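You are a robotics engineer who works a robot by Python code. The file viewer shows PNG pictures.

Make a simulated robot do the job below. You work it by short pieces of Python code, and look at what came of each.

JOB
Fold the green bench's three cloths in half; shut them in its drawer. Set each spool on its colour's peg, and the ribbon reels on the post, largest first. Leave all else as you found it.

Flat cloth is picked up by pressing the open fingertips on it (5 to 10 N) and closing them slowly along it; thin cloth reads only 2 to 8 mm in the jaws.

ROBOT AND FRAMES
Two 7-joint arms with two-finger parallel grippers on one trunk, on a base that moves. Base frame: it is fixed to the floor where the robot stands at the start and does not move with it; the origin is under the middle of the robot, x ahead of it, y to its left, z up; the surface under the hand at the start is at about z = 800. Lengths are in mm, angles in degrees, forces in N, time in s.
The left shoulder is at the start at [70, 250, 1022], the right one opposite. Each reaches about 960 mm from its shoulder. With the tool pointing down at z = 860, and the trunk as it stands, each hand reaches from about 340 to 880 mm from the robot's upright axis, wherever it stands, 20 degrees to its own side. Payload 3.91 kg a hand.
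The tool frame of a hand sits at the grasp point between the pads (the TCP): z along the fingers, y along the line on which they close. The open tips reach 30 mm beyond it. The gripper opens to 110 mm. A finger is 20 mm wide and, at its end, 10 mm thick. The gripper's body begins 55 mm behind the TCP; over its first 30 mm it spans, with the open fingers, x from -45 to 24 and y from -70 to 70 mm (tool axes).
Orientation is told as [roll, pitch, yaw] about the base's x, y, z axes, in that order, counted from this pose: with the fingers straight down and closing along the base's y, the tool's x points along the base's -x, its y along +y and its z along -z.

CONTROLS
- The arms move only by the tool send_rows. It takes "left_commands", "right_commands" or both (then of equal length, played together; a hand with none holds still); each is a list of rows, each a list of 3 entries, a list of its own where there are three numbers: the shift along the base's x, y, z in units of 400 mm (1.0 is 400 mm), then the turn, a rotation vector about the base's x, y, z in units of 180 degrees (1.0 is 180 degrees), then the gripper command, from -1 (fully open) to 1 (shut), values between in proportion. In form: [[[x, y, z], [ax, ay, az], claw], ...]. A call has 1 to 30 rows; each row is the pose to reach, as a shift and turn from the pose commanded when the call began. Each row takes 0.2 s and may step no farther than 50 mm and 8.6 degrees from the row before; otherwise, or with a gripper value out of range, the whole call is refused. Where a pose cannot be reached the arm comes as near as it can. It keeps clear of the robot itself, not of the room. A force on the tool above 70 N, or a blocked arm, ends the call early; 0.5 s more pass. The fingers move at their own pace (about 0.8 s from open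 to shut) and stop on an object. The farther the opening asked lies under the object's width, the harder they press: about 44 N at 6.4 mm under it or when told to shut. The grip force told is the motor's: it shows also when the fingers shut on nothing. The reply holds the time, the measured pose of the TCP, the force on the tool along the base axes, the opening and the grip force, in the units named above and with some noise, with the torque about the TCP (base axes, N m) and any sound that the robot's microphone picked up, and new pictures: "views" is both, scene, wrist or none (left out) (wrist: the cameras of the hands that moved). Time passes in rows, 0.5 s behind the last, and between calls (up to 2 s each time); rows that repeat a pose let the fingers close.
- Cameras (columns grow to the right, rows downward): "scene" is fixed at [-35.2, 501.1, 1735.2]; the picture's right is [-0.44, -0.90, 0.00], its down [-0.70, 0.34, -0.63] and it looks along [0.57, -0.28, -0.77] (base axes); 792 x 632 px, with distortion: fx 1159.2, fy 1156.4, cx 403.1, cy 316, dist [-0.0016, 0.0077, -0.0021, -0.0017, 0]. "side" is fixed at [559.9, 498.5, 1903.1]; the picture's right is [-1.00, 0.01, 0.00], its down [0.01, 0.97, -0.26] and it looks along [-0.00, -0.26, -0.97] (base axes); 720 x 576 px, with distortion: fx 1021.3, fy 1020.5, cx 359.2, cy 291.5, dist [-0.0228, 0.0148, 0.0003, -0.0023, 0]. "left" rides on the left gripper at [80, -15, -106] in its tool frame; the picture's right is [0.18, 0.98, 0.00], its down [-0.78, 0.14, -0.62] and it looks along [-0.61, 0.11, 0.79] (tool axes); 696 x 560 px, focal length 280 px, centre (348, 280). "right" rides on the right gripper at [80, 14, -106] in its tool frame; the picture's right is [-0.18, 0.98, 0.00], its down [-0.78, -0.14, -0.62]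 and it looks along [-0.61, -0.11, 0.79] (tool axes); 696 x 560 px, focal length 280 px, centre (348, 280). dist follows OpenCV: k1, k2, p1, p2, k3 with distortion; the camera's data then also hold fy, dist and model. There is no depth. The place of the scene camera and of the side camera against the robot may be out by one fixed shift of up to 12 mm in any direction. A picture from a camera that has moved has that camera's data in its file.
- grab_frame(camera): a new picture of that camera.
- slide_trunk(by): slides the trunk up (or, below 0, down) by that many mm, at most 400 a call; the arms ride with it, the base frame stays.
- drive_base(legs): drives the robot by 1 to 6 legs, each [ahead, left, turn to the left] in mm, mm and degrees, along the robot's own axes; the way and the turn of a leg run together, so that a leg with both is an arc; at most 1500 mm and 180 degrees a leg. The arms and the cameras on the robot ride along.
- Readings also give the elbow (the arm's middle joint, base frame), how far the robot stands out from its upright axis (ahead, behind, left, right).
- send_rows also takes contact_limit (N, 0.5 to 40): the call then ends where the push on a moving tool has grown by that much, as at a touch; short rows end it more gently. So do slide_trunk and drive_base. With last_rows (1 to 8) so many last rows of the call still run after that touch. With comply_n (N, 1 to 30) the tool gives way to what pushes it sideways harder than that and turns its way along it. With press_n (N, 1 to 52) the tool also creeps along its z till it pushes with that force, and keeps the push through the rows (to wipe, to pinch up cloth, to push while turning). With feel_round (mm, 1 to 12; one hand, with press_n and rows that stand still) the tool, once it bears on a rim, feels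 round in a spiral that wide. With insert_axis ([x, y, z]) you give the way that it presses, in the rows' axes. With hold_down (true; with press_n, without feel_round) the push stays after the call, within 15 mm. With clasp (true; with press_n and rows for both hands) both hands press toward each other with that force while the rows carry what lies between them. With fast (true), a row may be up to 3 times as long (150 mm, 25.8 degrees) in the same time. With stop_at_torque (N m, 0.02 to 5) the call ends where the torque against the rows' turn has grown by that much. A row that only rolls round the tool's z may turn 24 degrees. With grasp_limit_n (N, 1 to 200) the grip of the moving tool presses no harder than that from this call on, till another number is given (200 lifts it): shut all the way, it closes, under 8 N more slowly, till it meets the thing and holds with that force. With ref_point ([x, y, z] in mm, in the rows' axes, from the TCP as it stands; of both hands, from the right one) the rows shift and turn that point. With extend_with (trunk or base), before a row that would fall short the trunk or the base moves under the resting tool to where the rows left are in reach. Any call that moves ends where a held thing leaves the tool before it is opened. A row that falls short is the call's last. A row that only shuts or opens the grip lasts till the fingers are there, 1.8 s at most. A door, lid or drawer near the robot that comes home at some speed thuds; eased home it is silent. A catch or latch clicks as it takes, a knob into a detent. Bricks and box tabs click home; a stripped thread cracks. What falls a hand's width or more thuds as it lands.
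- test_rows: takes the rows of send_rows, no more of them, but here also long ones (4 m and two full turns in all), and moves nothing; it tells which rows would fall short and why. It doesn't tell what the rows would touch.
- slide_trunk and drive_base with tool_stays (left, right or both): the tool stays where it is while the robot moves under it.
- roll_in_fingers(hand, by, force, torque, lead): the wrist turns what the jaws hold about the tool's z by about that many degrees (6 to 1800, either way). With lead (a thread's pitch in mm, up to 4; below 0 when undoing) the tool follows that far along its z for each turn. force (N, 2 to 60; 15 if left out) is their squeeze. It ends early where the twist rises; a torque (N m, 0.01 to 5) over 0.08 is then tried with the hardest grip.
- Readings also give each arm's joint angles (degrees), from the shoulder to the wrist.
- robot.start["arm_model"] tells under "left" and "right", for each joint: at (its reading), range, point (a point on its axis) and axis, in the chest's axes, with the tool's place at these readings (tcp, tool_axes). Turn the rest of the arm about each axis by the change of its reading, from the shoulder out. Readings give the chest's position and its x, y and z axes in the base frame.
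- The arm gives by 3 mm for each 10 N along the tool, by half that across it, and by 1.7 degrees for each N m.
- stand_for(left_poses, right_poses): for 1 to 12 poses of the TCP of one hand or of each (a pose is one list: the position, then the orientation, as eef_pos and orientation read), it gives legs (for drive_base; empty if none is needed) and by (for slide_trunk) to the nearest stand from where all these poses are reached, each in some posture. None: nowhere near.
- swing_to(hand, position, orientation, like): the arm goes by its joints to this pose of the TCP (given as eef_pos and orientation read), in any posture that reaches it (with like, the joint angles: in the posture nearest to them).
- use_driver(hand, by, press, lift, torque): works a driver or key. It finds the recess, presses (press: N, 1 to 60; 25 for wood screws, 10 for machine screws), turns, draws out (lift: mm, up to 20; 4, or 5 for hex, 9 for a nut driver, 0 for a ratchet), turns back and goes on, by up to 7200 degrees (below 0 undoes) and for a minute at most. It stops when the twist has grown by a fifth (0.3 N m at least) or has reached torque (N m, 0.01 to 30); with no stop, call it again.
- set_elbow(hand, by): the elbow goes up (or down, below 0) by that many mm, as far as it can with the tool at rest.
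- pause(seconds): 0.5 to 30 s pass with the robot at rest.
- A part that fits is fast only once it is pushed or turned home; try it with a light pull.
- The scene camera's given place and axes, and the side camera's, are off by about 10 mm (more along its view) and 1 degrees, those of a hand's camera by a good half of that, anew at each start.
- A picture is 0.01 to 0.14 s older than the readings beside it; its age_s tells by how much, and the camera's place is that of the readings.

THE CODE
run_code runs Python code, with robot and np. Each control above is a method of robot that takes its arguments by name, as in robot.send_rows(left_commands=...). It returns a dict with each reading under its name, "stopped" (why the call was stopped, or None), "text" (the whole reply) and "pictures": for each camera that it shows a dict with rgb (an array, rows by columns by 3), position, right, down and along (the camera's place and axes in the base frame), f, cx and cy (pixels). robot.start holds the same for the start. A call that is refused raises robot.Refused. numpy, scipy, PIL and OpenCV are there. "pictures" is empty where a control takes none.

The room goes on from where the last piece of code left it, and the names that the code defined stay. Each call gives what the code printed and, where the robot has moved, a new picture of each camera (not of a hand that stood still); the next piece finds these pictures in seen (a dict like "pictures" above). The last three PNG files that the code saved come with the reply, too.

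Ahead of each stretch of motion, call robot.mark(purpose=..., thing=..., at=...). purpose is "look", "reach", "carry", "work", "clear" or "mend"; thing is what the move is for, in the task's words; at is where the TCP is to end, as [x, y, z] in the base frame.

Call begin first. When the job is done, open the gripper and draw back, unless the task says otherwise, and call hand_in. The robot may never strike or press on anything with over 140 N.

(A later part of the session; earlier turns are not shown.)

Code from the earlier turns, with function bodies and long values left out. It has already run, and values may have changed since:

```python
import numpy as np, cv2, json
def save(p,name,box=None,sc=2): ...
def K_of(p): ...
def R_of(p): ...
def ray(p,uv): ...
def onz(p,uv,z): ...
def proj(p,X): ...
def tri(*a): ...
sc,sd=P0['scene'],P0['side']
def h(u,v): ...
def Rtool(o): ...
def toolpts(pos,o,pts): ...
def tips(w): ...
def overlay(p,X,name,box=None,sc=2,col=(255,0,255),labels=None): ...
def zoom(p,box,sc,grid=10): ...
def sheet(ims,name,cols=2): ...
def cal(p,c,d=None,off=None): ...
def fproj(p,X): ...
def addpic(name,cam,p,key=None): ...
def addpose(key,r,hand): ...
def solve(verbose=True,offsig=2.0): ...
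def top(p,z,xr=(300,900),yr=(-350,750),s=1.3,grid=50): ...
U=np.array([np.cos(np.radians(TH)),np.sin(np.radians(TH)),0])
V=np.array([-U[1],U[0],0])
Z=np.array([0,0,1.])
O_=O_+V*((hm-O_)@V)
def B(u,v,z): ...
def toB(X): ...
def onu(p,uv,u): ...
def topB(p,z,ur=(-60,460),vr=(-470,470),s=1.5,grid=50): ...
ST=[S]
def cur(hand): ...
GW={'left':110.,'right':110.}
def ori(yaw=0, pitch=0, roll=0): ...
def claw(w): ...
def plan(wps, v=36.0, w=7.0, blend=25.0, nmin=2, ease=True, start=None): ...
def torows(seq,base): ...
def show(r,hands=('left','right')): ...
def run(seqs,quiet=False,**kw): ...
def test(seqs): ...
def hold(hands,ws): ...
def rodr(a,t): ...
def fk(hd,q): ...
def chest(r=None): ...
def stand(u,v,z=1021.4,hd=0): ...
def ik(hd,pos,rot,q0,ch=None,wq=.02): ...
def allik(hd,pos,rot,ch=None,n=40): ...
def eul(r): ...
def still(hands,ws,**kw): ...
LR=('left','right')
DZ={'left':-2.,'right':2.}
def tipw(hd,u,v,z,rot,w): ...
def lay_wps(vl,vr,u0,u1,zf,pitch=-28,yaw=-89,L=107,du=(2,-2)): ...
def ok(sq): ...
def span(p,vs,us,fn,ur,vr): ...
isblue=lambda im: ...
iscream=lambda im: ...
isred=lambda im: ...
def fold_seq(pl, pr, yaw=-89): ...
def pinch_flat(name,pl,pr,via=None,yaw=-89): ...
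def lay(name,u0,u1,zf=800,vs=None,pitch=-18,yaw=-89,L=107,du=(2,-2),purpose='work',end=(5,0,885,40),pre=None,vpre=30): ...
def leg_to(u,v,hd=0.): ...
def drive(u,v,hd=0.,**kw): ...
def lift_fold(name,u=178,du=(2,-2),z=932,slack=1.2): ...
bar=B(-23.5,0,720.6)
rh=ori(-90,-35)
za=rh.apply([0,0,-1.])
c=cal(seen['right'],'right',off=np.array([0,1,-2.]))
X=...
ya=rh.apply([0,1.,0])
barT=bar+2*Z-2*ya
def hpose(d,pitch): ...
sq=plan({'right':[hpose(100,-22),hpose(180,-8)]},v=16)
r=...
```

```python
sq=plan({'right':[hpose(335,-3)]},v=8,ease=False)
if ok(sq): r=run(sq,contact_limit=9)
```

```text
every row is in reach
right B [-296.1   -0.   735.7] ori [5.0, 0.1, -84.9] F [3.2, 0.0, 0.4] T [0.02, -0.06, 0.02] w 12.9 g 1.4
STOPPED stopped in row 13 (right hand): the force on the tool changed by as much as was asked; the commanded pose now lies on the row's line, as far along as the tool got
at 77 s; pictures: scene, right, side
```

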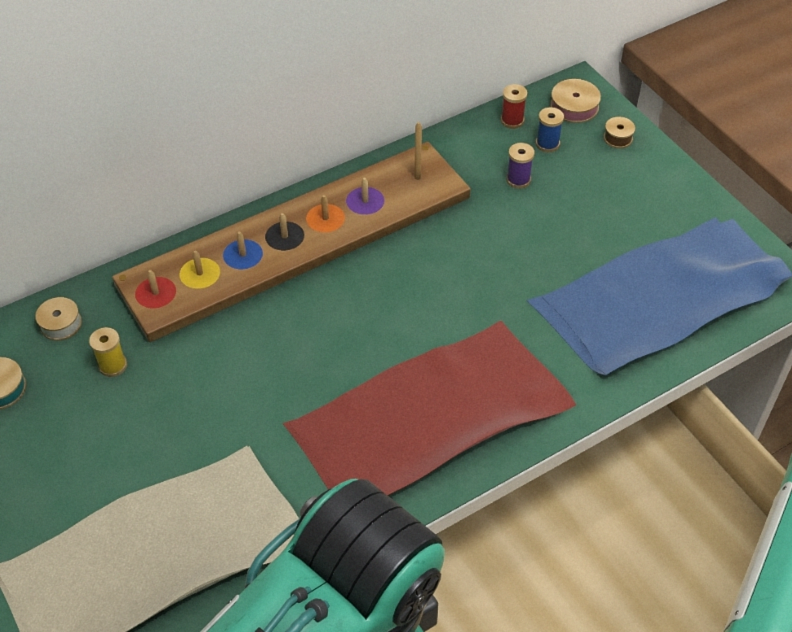

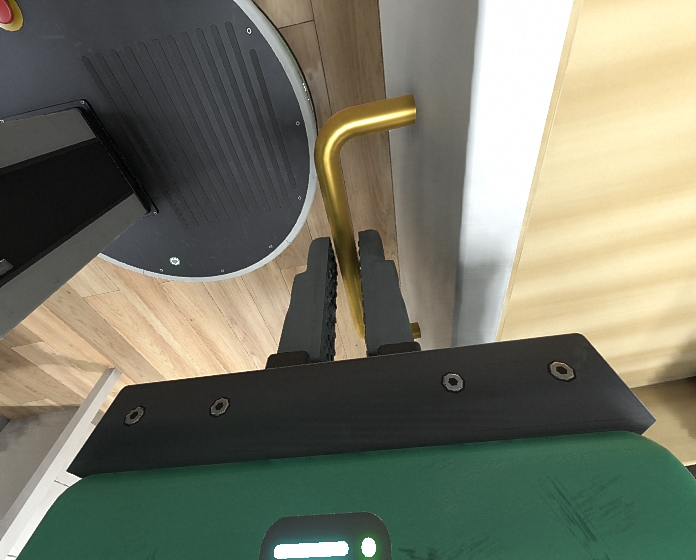

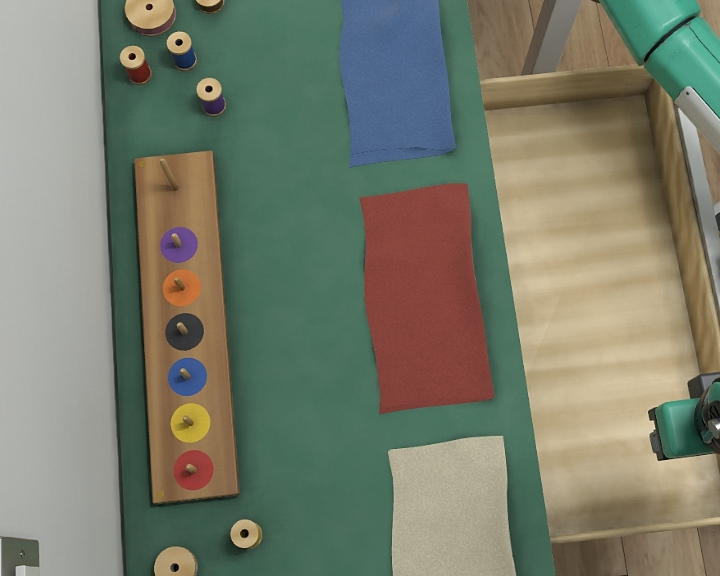

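```python
P11=dict(seen); r11=ST[0]
sheet([zoom(seen['side'],(470,50,720,160),4),zoom(seen['side'],(470,460,720,570),4),zoom(seen['scene'],(600,370,792,540),4),zoom(P11['right'],(500,0,696,170),4,0)],'a.png',2)
```

```text
at 77 s; pictures: none, as the robot has not moved
```

View /workdir/runs/start0/a.png

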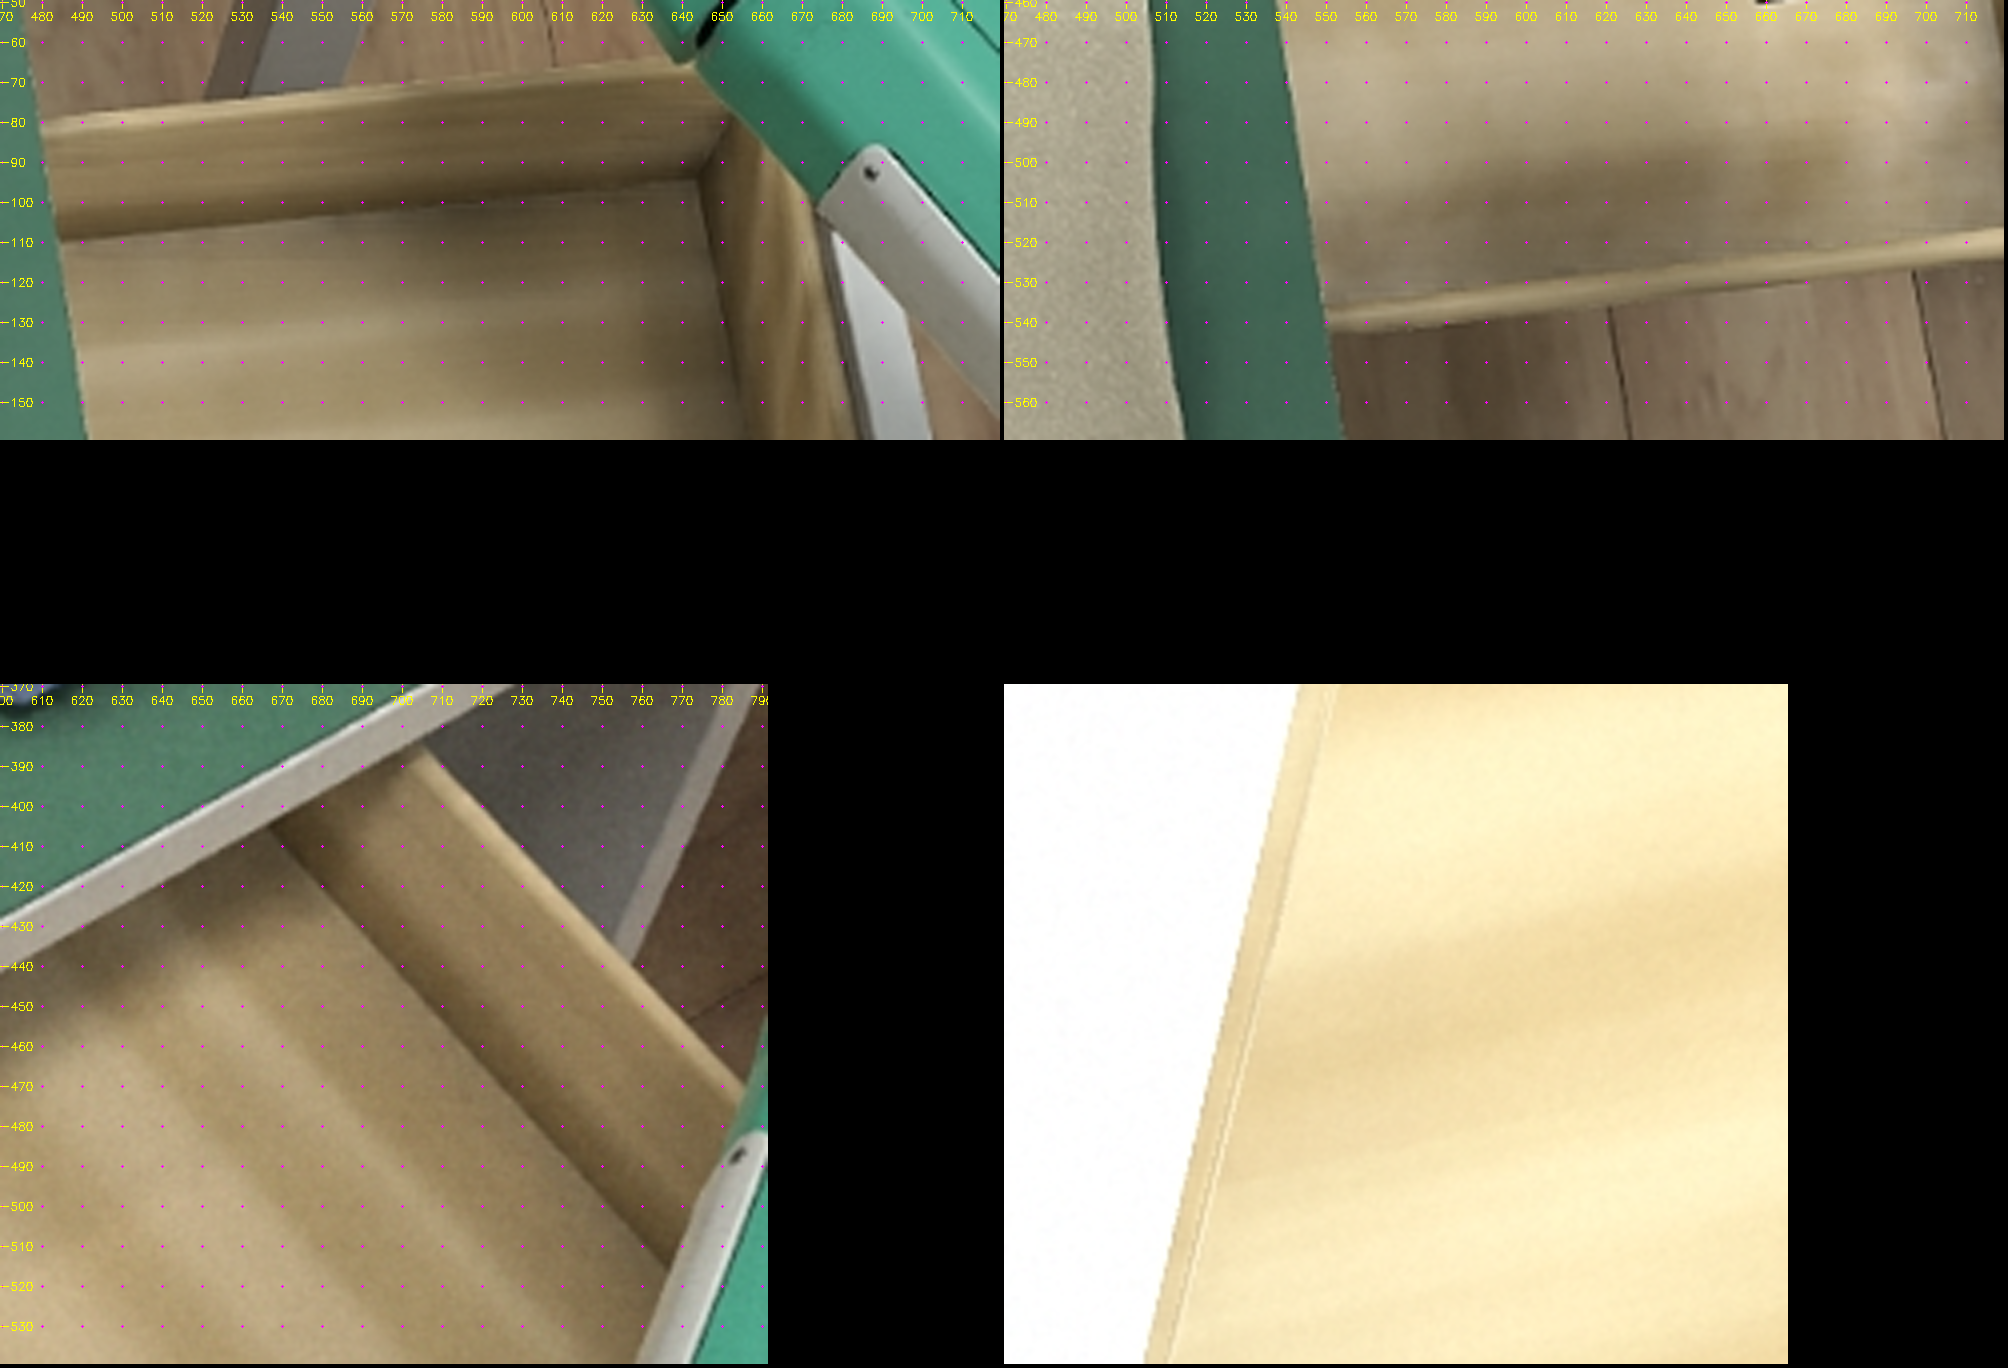

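```python
def onv(p,uv,v0):
    o,d=ray(p,uv); return o+d*(v0-(o-O_)@V)/(d@V)
SC=cal(sc,'scene');SD=cal(sd,'side')
for z in (675,680,685,690,695):
    print(z,'floor edge sd',toB(onz(SD,(485,110),z)),toB(onz(SD,(644,94),z)),' sc',toB(onz(SC,(666,405),z)),toB(onz(SC,(767,516),z)))
for z in (750,755,760,765,770):
    print(z,'top outer sd',toB(onz(SD,(480,79),z)),toB(onz(SD,(550,543.5),z)),toB(onz(SD,(550,537),z)),' sc',toB(onz(SC,(706,384.5),z)),toB(onz(SC,(786,469.5),z)))
c=cal(P11['right'],'right',off=np.array([0,1,-2.]))
print('front top', toB(onu(c,(478,0),9-269)),toB(onu(c,(455,340),9-269)))
for z in (765,770): print(toB(onz(c,(574,0),z)),toB(onz(c,(497,340),z)),toB(onz(SD,(677,107),z)))
print(toB(onz(c,(583,0),757)))
```

```text
675 floor edge sd [ -24.2 -274.2  675. ] [-234.6 -273.9  675. ]  sc [  40.6 -276.   675. ] [-120.3 -276.   675. ]
680 floor edge sd [ -23.3 -271.9  680. ] [-232.8 -271.6  680. ]  sc [  38.4 -273.1  680. ] [-121.7 -273.1  680. ]
685 floor edge sd [ -22.4 -269.6  685. ] [-231.  -269.3  685. ]  sc [  36.3 -270.2  685. ] [-123.  -270.2  685. ]
690 floor edge sd [ -21.5 -267.4  690. ] [-229.2 -267.1  690. ]  sc [  34.2 -267.3  690. ] [-124.4 -267.2  690. ]
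695 floor edge sd [ -20.5 -265.1  695. ] [-227.4 -264.8  695. ]  sc [  32.  -264.4  695. ] [-125.8 -264.3  695. ]
750 top outer sd [ -10.3 -282.   750. ] [ -7.3 276.2 750. ] [ -8.4 269.4 750. ]  sc [   6.6 -283.8  750. ] [-112.4 -283.3  750. ]
755 top outer sd [  -9.4 -279.6  755. ] [ -6.4 276.2 755. ] [ -7.5 269.4 755. ]  sc [   4.4 -280.7  755. ] [-113.9 -280.2  755. ]
760 top outer sd [  -8.5 -277.1  760. ] [ -5.5 276.2 760. ] [ -6.6 269.5 760. ]  sc [   2.3 -277.5  760. ] [-115.4 -277.   760. ]
765 top outer sd [  -7.6 -274.7  765. ] [ -4.6 276.2 765. ] [ -5.6 269.5 765. ]  sc [   0.2 -274.3  765. ] [-117.  -273.8  765. ]
770 top outer sd [  -6.6 -272.3  770. ] [ -3.7 276.2 770. ] [ -4.7 269.5 770. ]  sc [  -1.9 -271.1  770. ] [-118.5 -270.6  770. ]
front top [-260.    79.4  758.7] [-260.   -15.4  761.3]
[-245.7   76.2  765. ] [-245.8  -15.3  765. ] [-239.  -211.9  765. ]
[-249.4   76.   770. ] [-249.4   -8.3  770. ] [-237.1 -209.7  770. ]
[-238.    76.1  757. ]
at 77 s; pictures: none, as the robot has not moved
```

```python
HANDLE_OPEN=cur('right')
robot.mark(purpose='clear',thing='drawer handle',at=B(-296,0,860).tolist())
p,rr=cur('right');pl=cur('left')[0]
w_={'right':[(p+25*Z,rr,24),(B(-290,-5,850),ori(-90,-3),28),(B(-200,-50,885),ori(-89,-3),31),tipw('right',39,-104,835,ori(-89,-3),31)],
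    'left':[(pl,None,None),(pl+B(10,-5,0)-B(0,0,0),None,40),(B(-80,150,905),ori(-89,-3),31),tipw('left',44,95,835,ori(-89,-3),31)]}
sq=plan(w_,v=[22,38,42,40],blend=40)
n0=next(i for i,x in enumerate(sq['right']) if x[0][2]>850)
if ok(sq):
    robot.mark(purpose='reach',thing='red cloth',at=tipw('left',44,95,802,ori(-89,-3),31)[0].tolist())
    r=run(sq)
```

```text
every row is in reach
right B [  36.1 -103.9  866.4] ori [2.7, 0.0, -84.2] F [0.2, -0.1, -0.3] T [0.02, 0.01, -0.01] w 31.0 g 0.0
left B [ 42.4  94.5 862.1] ori [3.0, 0.0, -84.0] F [0.1, -0.2, -0.2] T [0.03, 0.02, 0.01] w 31.0 g 0.0
at 81 s; pictures: scene, right, left, side
```

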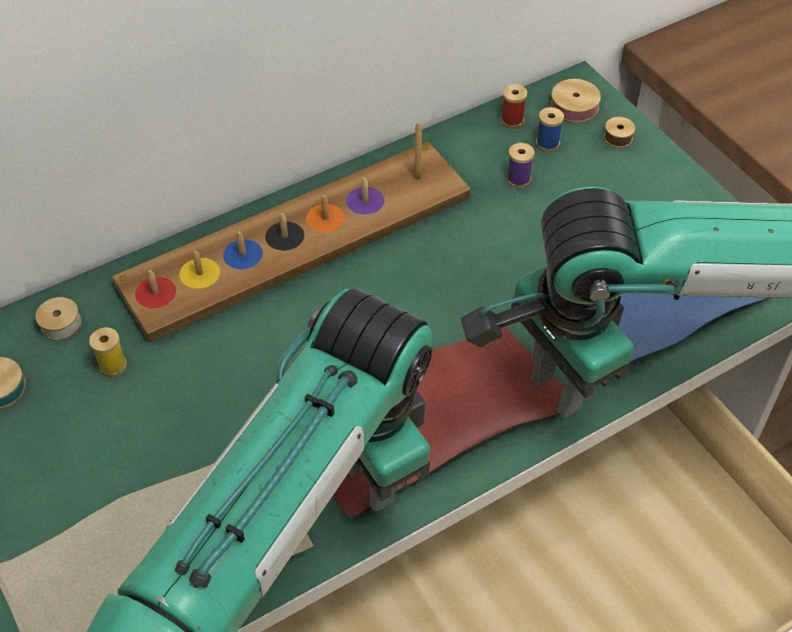

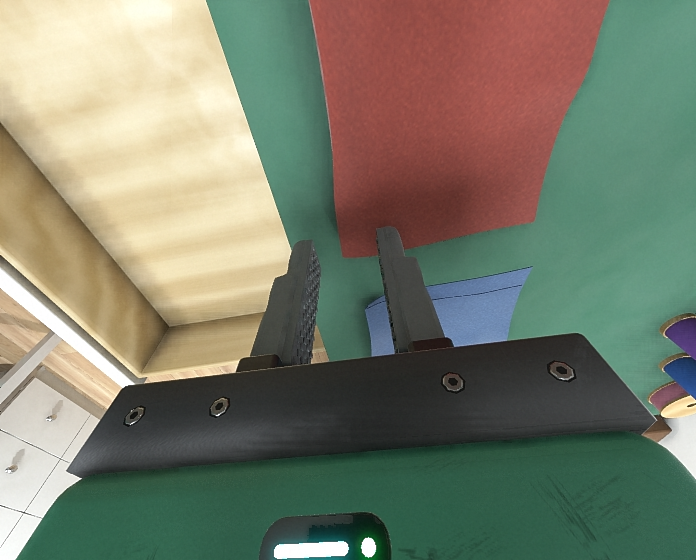

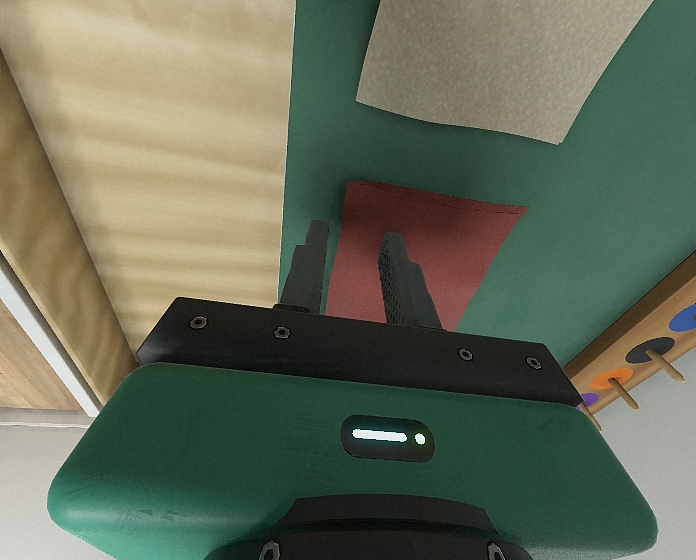

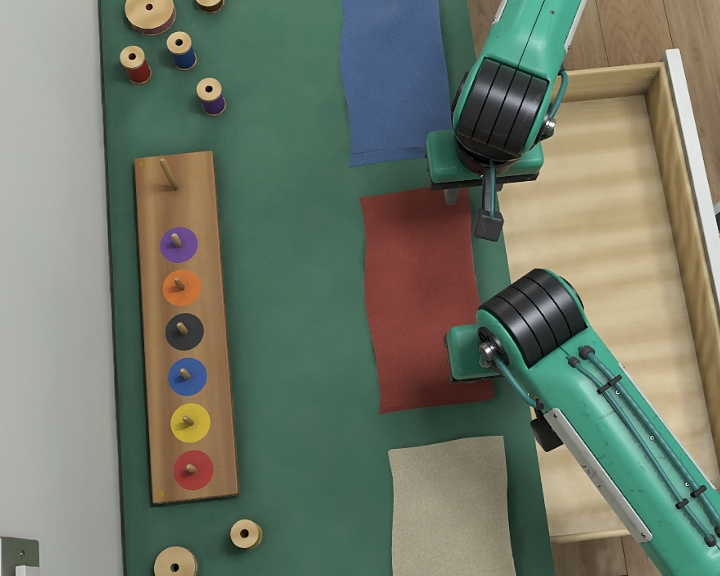

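```python
P12=dict(seen); r12=ST[0]
def own(P,hd): return cal(P[hd],hd,off=np.array([0,0,-DZ[hd]]))
sheet([topB(own(seen,'left'),805,(-10,110),(50,170),5,10),topB(own(seen,'right'),805,(-10,110),(-170,-50),5,10)],'a.png',2)
```

```text
at 81 s; pictures: a.png
```

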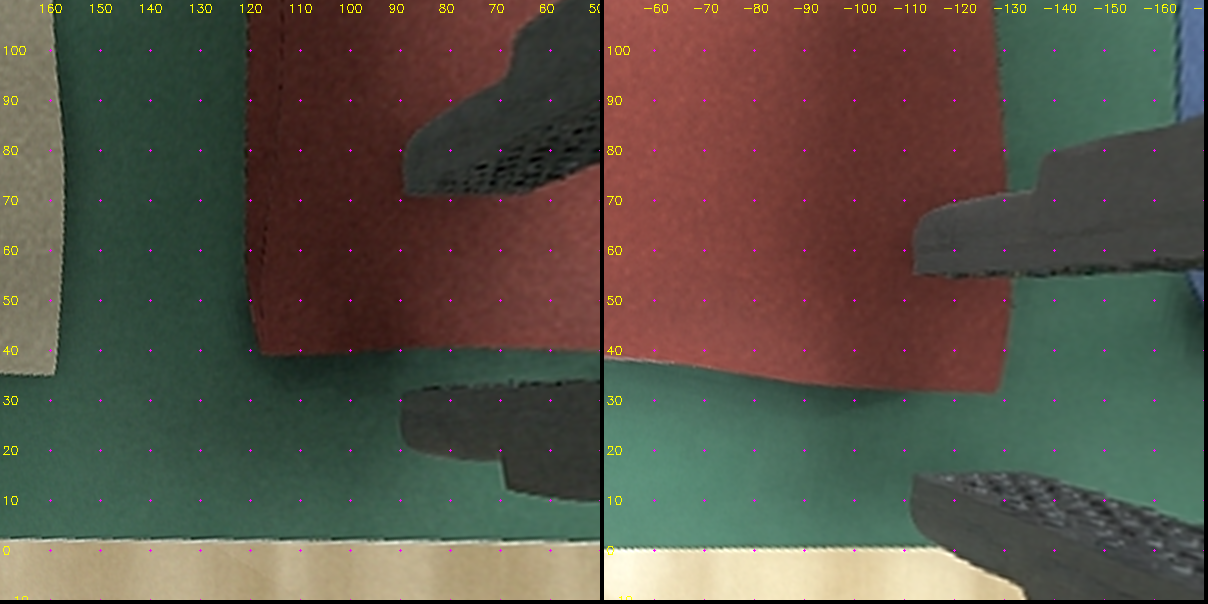

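```python
def pinch_fold(name,pl,pr,W=31,d=20,yaw=-89):
    w_={hd:[tipw(hd,u+d-W/2,v,809,ori(yaw,-3),W)] for hd,(u,v) in (('left',pl),('right',pr))}
    robot.mark(purpose='reach',thing=name,at=(w_['left'][-1][0]-6*Z).tolist())
    r=run(plan(w_,v=16))
    if r['stopped']: return False
    r=still(LR,[W]*6,press_n=6,views='wrist')
    global Ppress; Ppress=r['pictures']
    if r['stopped'] or min(r[hd+'_ft_force'][2] for hd in LR)<3.5: print('no press'); return False
    ws=[W-6,W-12,W-18,W-24,0,0]
    rows=[[(U*(W-max(w,2))/2/400).tolist(),[0,0,0],claw(w)] for w in ws]
    r=robot.send_rows(left_commands=rows,right_commands=rows,press_n=6);ST[0]=r;GW['left']=GW['right']=0;show(r)
    return min(r[hd+'_gripper_width'] for hd in LR)>1.2
print(pinch_fold('red cloth',(40,95),(32.5,-104)))
sheet([zoom(Ppress['left'],(270,150,470,310),3.5,0),zoom(Ppress['right'],(250,150,450,310),3.5,0)],'a.png',2)
```

```text
left B [ 43.   95.6 837.1] ori [3.0, 0.0, -84.0] F [-0.3, 0.0, -0.3] T [0.01, -0.03, 0.01] w 31.0 g 0.1
right B [  35.6 -104.4  840.8] ori [2.7, 0.0, -83.7] F [0.1, -0.1, 0.0] T [0.01, 0.01, 0.0] w 31.0 g 0.1
left B [ 43.4  95.2 830.2] ori [3.0, 0.0, -84.0] F [0.2, -0.1, 6.7] T [0.01, 0.12, 0.0] w 31.0 g 0.0
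right B [  36.2 -104.1  834.7] ori [2.8, 0.0, -83.7] F [0.1, -1.2, 6.0] T [-0.02, 0.02, 0.04] w 31.4 g 0.6
left B [ 56.5  94.5 830.6] ori [3.0, -0.1, -83.5] F [-4.1, -0.9, 5.8] T [0.07, 0.07, 0.04] w 7.6 g 32.6
right B [  48.6 -103.   835.5] ori [2.9, 0.0, -83.5] F [-3.8, 0.1, 5.9] T [0.02, 0.1, -0.01] w 8.2 g 16.1
True
at 85 s; pictures: scene, right, left, side, a.png
```

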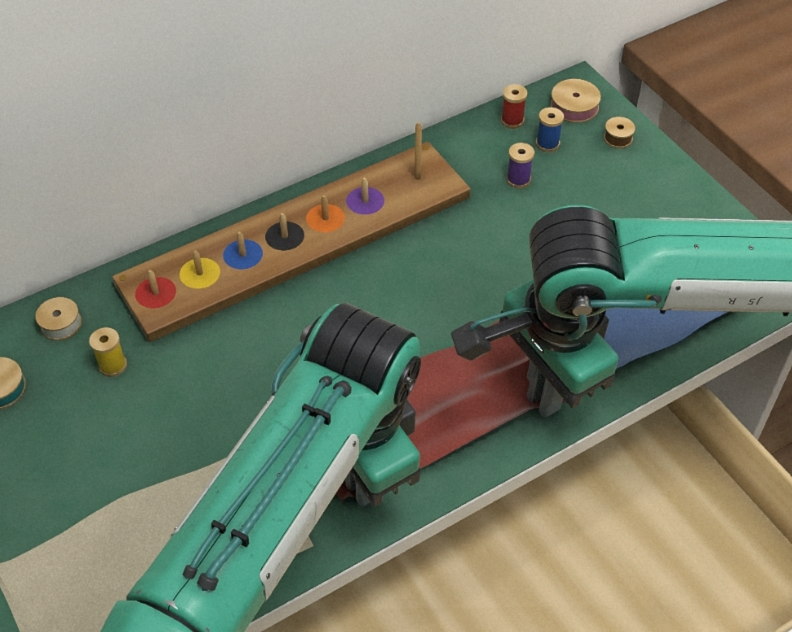

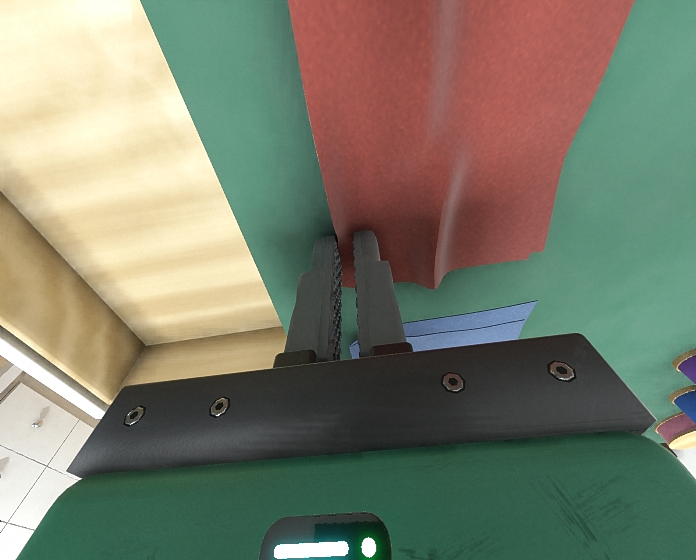

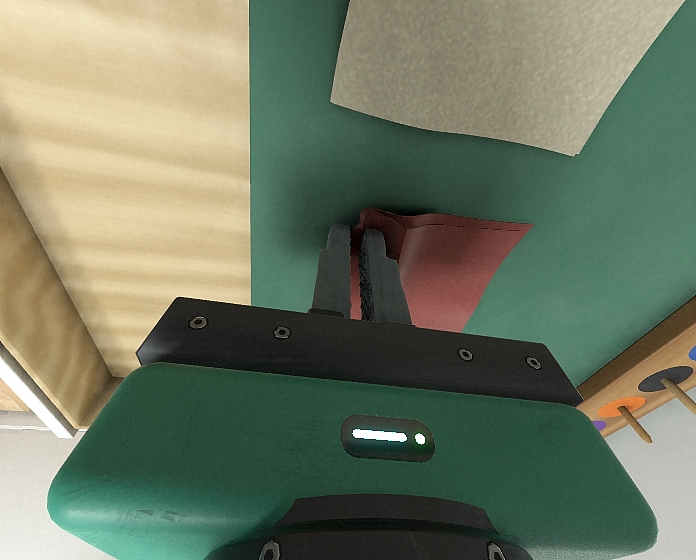

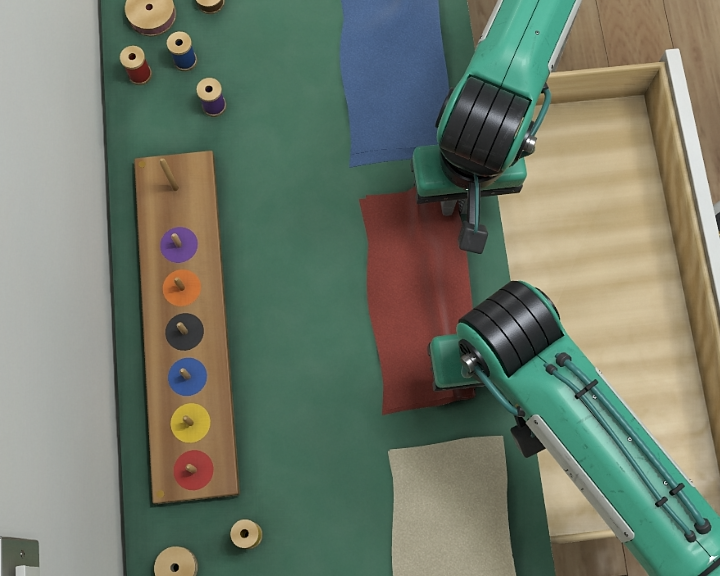

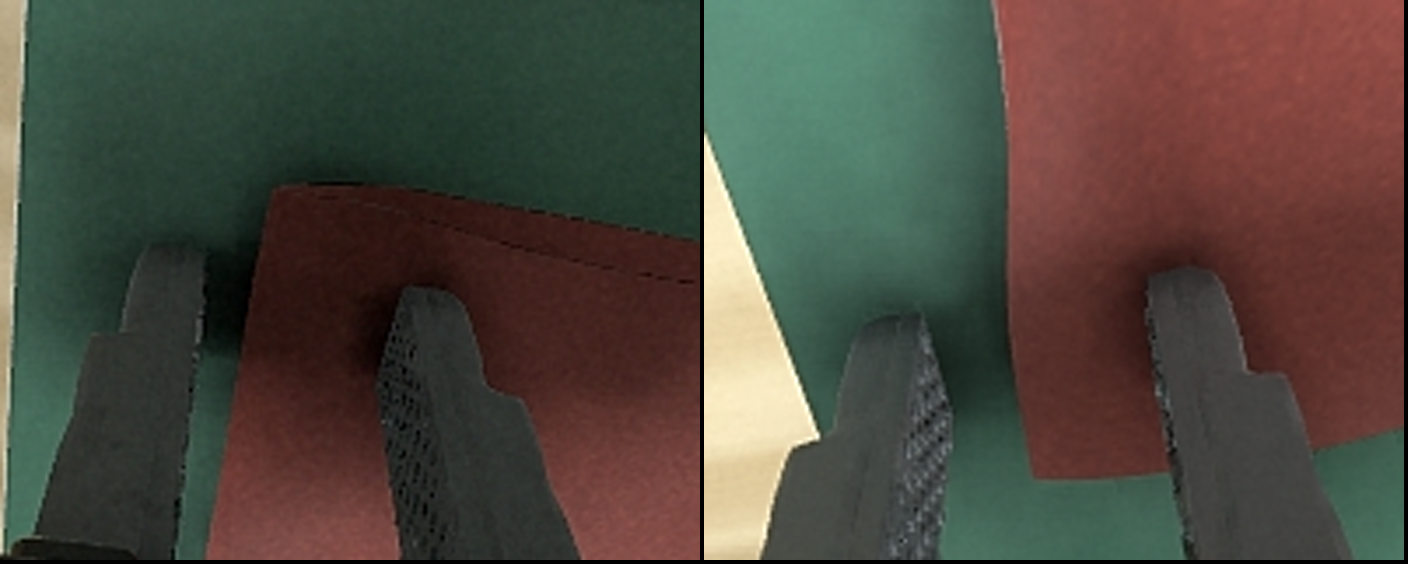

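```python
P13=dict(seen); r13=ST[0]
def bright(im,g=0.6): return (255*(im/255.)**g).astype(np.uint8)
sheet([bright(zoom(seen['left'],(300,185,440,305),5,0)),bright(zoom(seen['right'],(290,190,460,310),5,0))],'a.png',2)
```

```text
at 85 s; pictures: a.png
```

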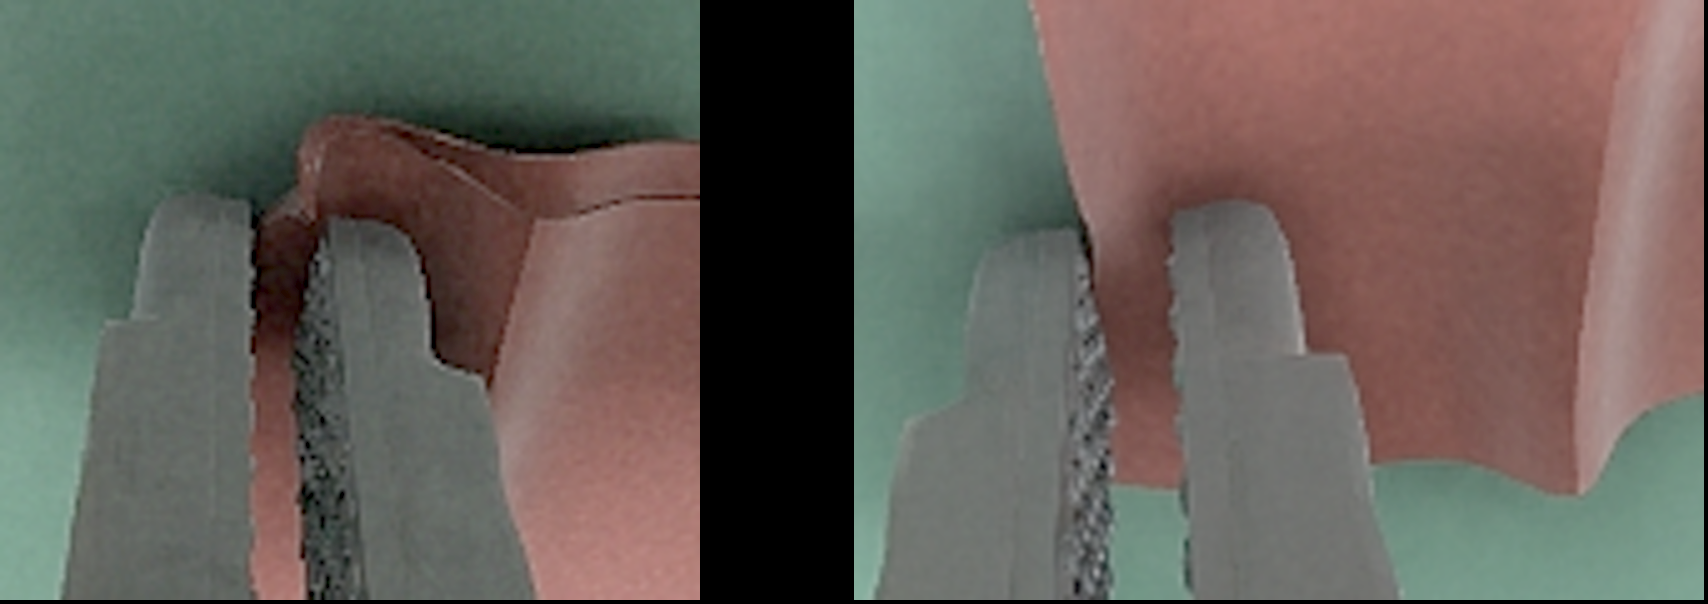

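```python
robot.mark(purpose='carry',thing='red cloth',at=B(-120,226,727).tolist())
w_={hd:[(cur(hd)[0]+38*Z+8*U+s_*1.0*V,None,0)] for hd,s_ in zip(LR,(-1,1))}
r=run(plan(w_,v=10))
```

```text
left B [ 63.7  94.4 855. ] ori [3.0, -0.2, -83.5] F [0.4, -0.1, -0.5] T [0.01, 0.05, -0.01] w 5.9 g 26.7
right B [  56.  -103.3  859.8] ori [2.9, 0.0, -83.6] F [-0.1, -0.3, -0.2] T [0.05, -0.01, 0.0] w 0.0 g 33.8
STOPPED stopped in row 5 (right hand): the held thing left the tool; the commanded pose is now the measured one
at 87 s; pictures: scene, right, left, side
```

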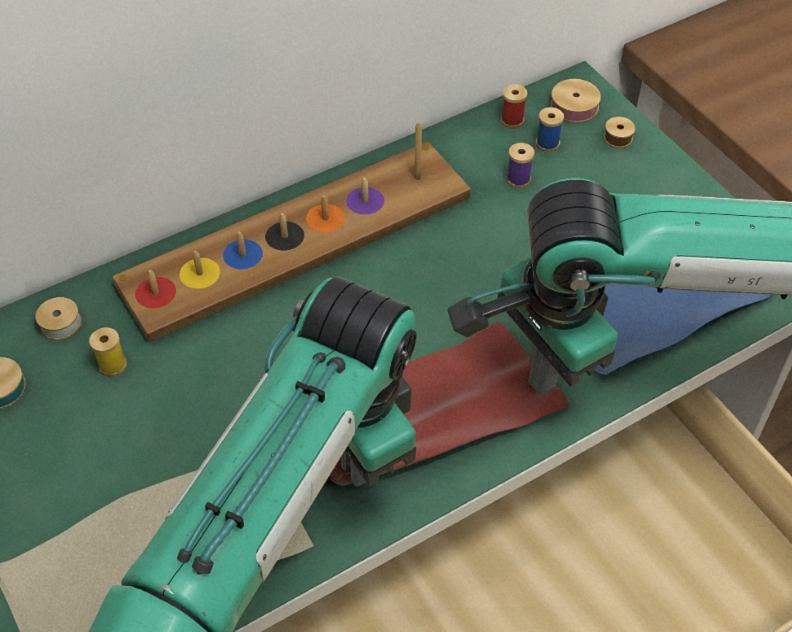

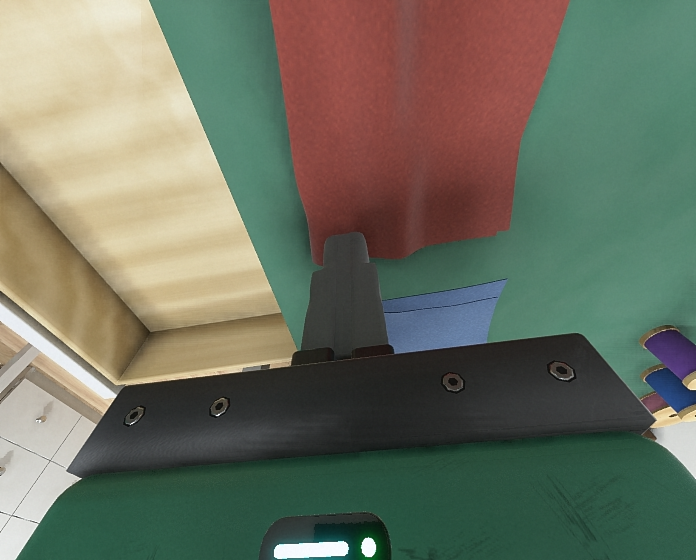

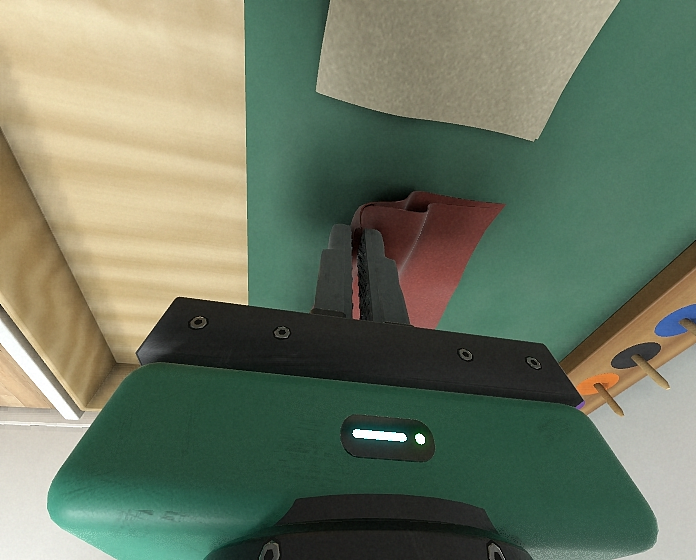

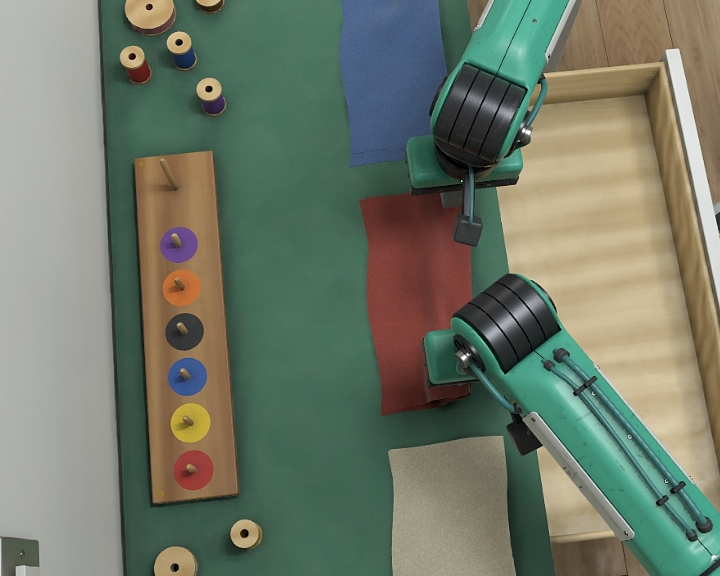

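```python
P14=dict(seen); r14=ST[0]
sheet([bright(topB(own(seen,'right'),804,(0,170),(-160,10),4,10)),bright(topB(cal(seen['scene'],'scene'),804,(0,170),(-160,10),4,10)),bright(zoom(seen['left'],(330,170,520,310),3.6,0)),bright(zoom(seen['scene'],(420,310,600,470),3.8,0))],'a.png',2)
```

```text
at 87 s; pictures: a.png
```

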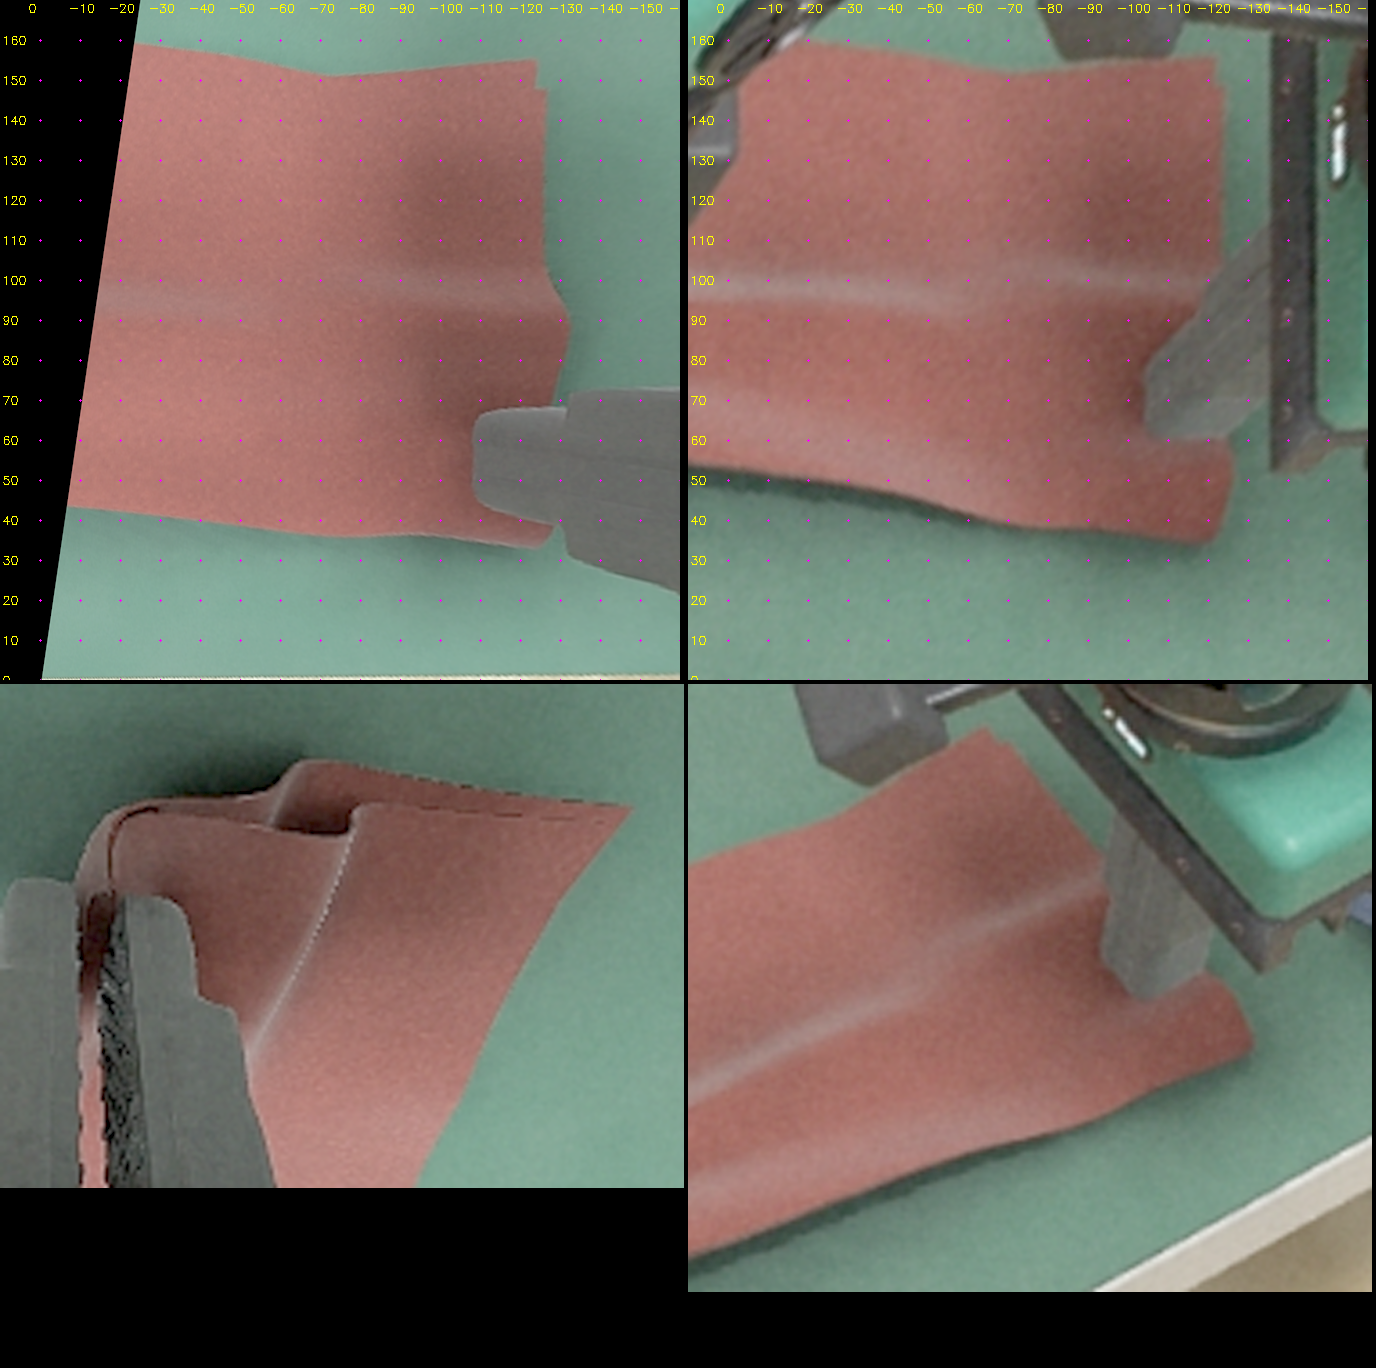

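```python
def close_shift(hands,W,k=0.7,press=7):
    ws=list(np.arange(W-6,6,-6))+[0,0,0]
    rows=[[(U*k*(W-max(w,5))/2/400).tolist(),[0,0,0],claw(w)] for w in ws]
    r=robot.send_rows(**{hd+'_commands':rows for hd in hands},press_n=press);ST[0]=r
    for hd in hands: GW[hd]=0
    show(r,hands);return r
robot.mark(purpose='mend',thing='red cloth',at=tipw('right',47,-102,802,ori(-89,0.5),40)[0].tolist())
r=run(plan({'right':[tipw('right',47,-102,822,ori(-89,0.5),40),tipw('right',47,-102,809,ori(-89,0.5),40)]},v=[5,8],blend=5))
r=still(['right'],[40]*6,press_n=7,views='wrist');Ppress=r['pictures']
r=close_shift(['right'],40)
sheet([bright(zoom(Ppress['right'],(270,170,470,310),3.5,0)),bright(zoom(robot.grab_frame(camera='right')['pictures']['right'],(270,170,470,310),3.5,0))],'a.png',2)
```

```text
right B [  47.4 -102.5  840.7] ori [-0.6, -0.2, -83.6] F [0.1, 0.0, 0.0] T [0.01, 0.01, 0.0] w 39.9 g 0.0
right B [  47.3 -102.1  835.5] ori [-0.1, -0.2, -83.6] F [0.3, 0.3, 7.2] T [0.01, -0.18, 0.01] w 39.9 g 0.1
right B [  57.8 -101.4  835.5] ori [-0.6, -0.1, -83.8] F [-4.9, -0.3, 7.7] T [0.02, 0.14, -0.03] w 2.3 g 20.3
at 92 s; pictures: scene, right, side, a.png
```

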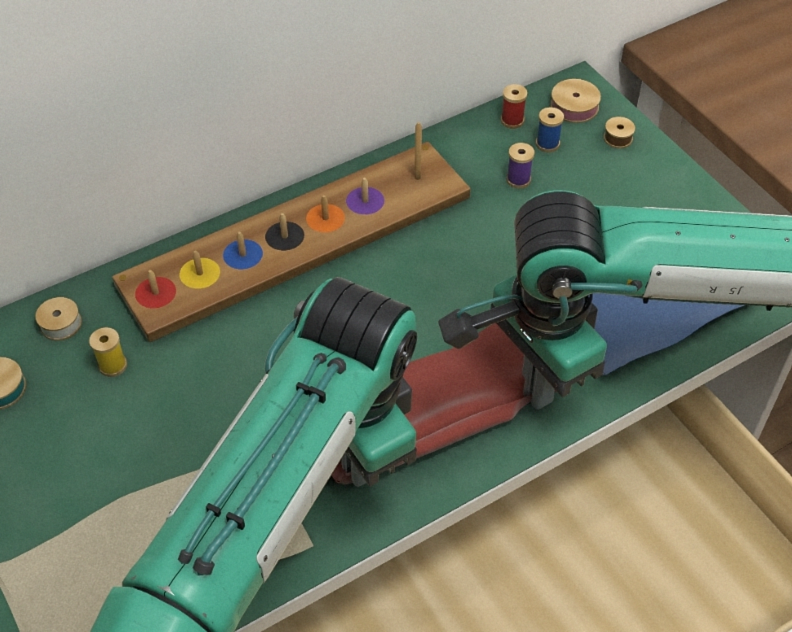

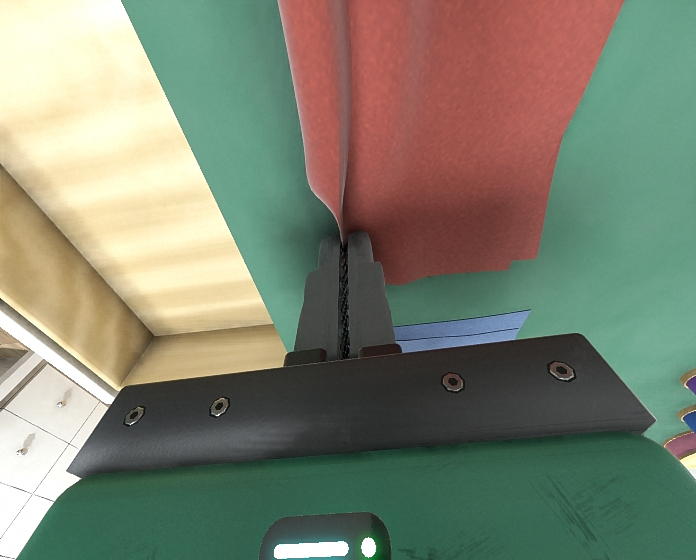

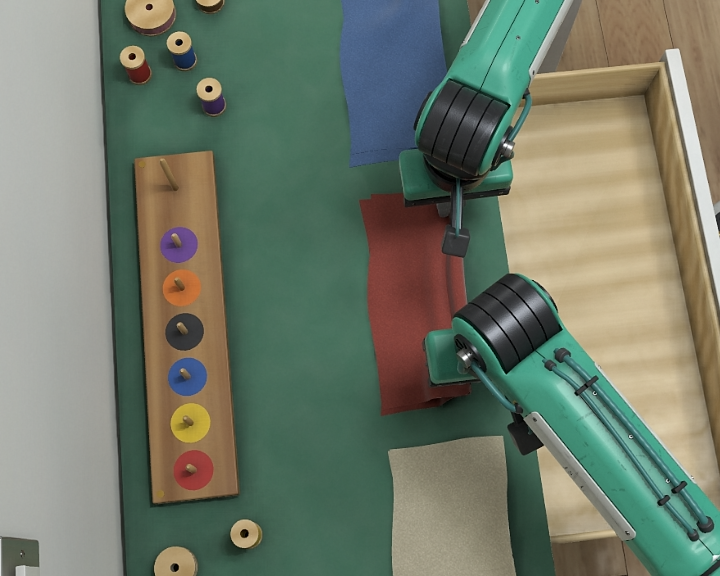

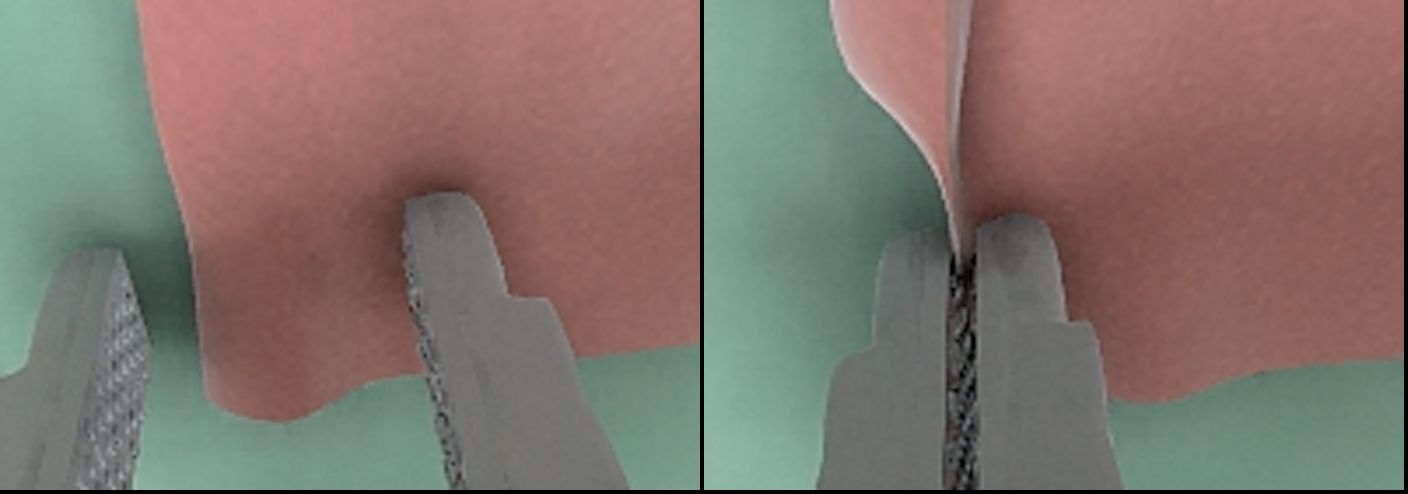

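```python
robot.mark(purpose='carry',thing='red cloth',at=B(-120,226,727).tolist())
w_={'left':[tipw('left',70,94,845,ori(-89,-1),0),tipw('left',75,94,900,ori(-89,0),0),tipw('left',60,100,945,ori(-89,0),0)],
    'right':[tipw('right',66,-101.5,848,ori(-89,0),0),tipw('right',72,-101.5,903,ori(-89,0),0),tipw('right',57,-95.5,948,ori(-89,0),0)]}
sq=plan(w_,v=[12,18,20],blend=20)
if ok(sq): r=run(sq)
```

```text
every row is in reach
left B [ 60.8 100.4 973.3] ori [0.2, 0.1, -83.6] F [0.2, -0.3, -0.3] T [0.0, 0.03, 0.0] w 5.9 g 27.0
right B [ 58.8 -96.6 976.3] ori [0.1, 0.1, -83.8] F [0.2, 0.0, -0.3] T [0.05, 0.02, -0.01] w 2.0 g 20.5
at 95 s; pictures: scene, right, left, side
```

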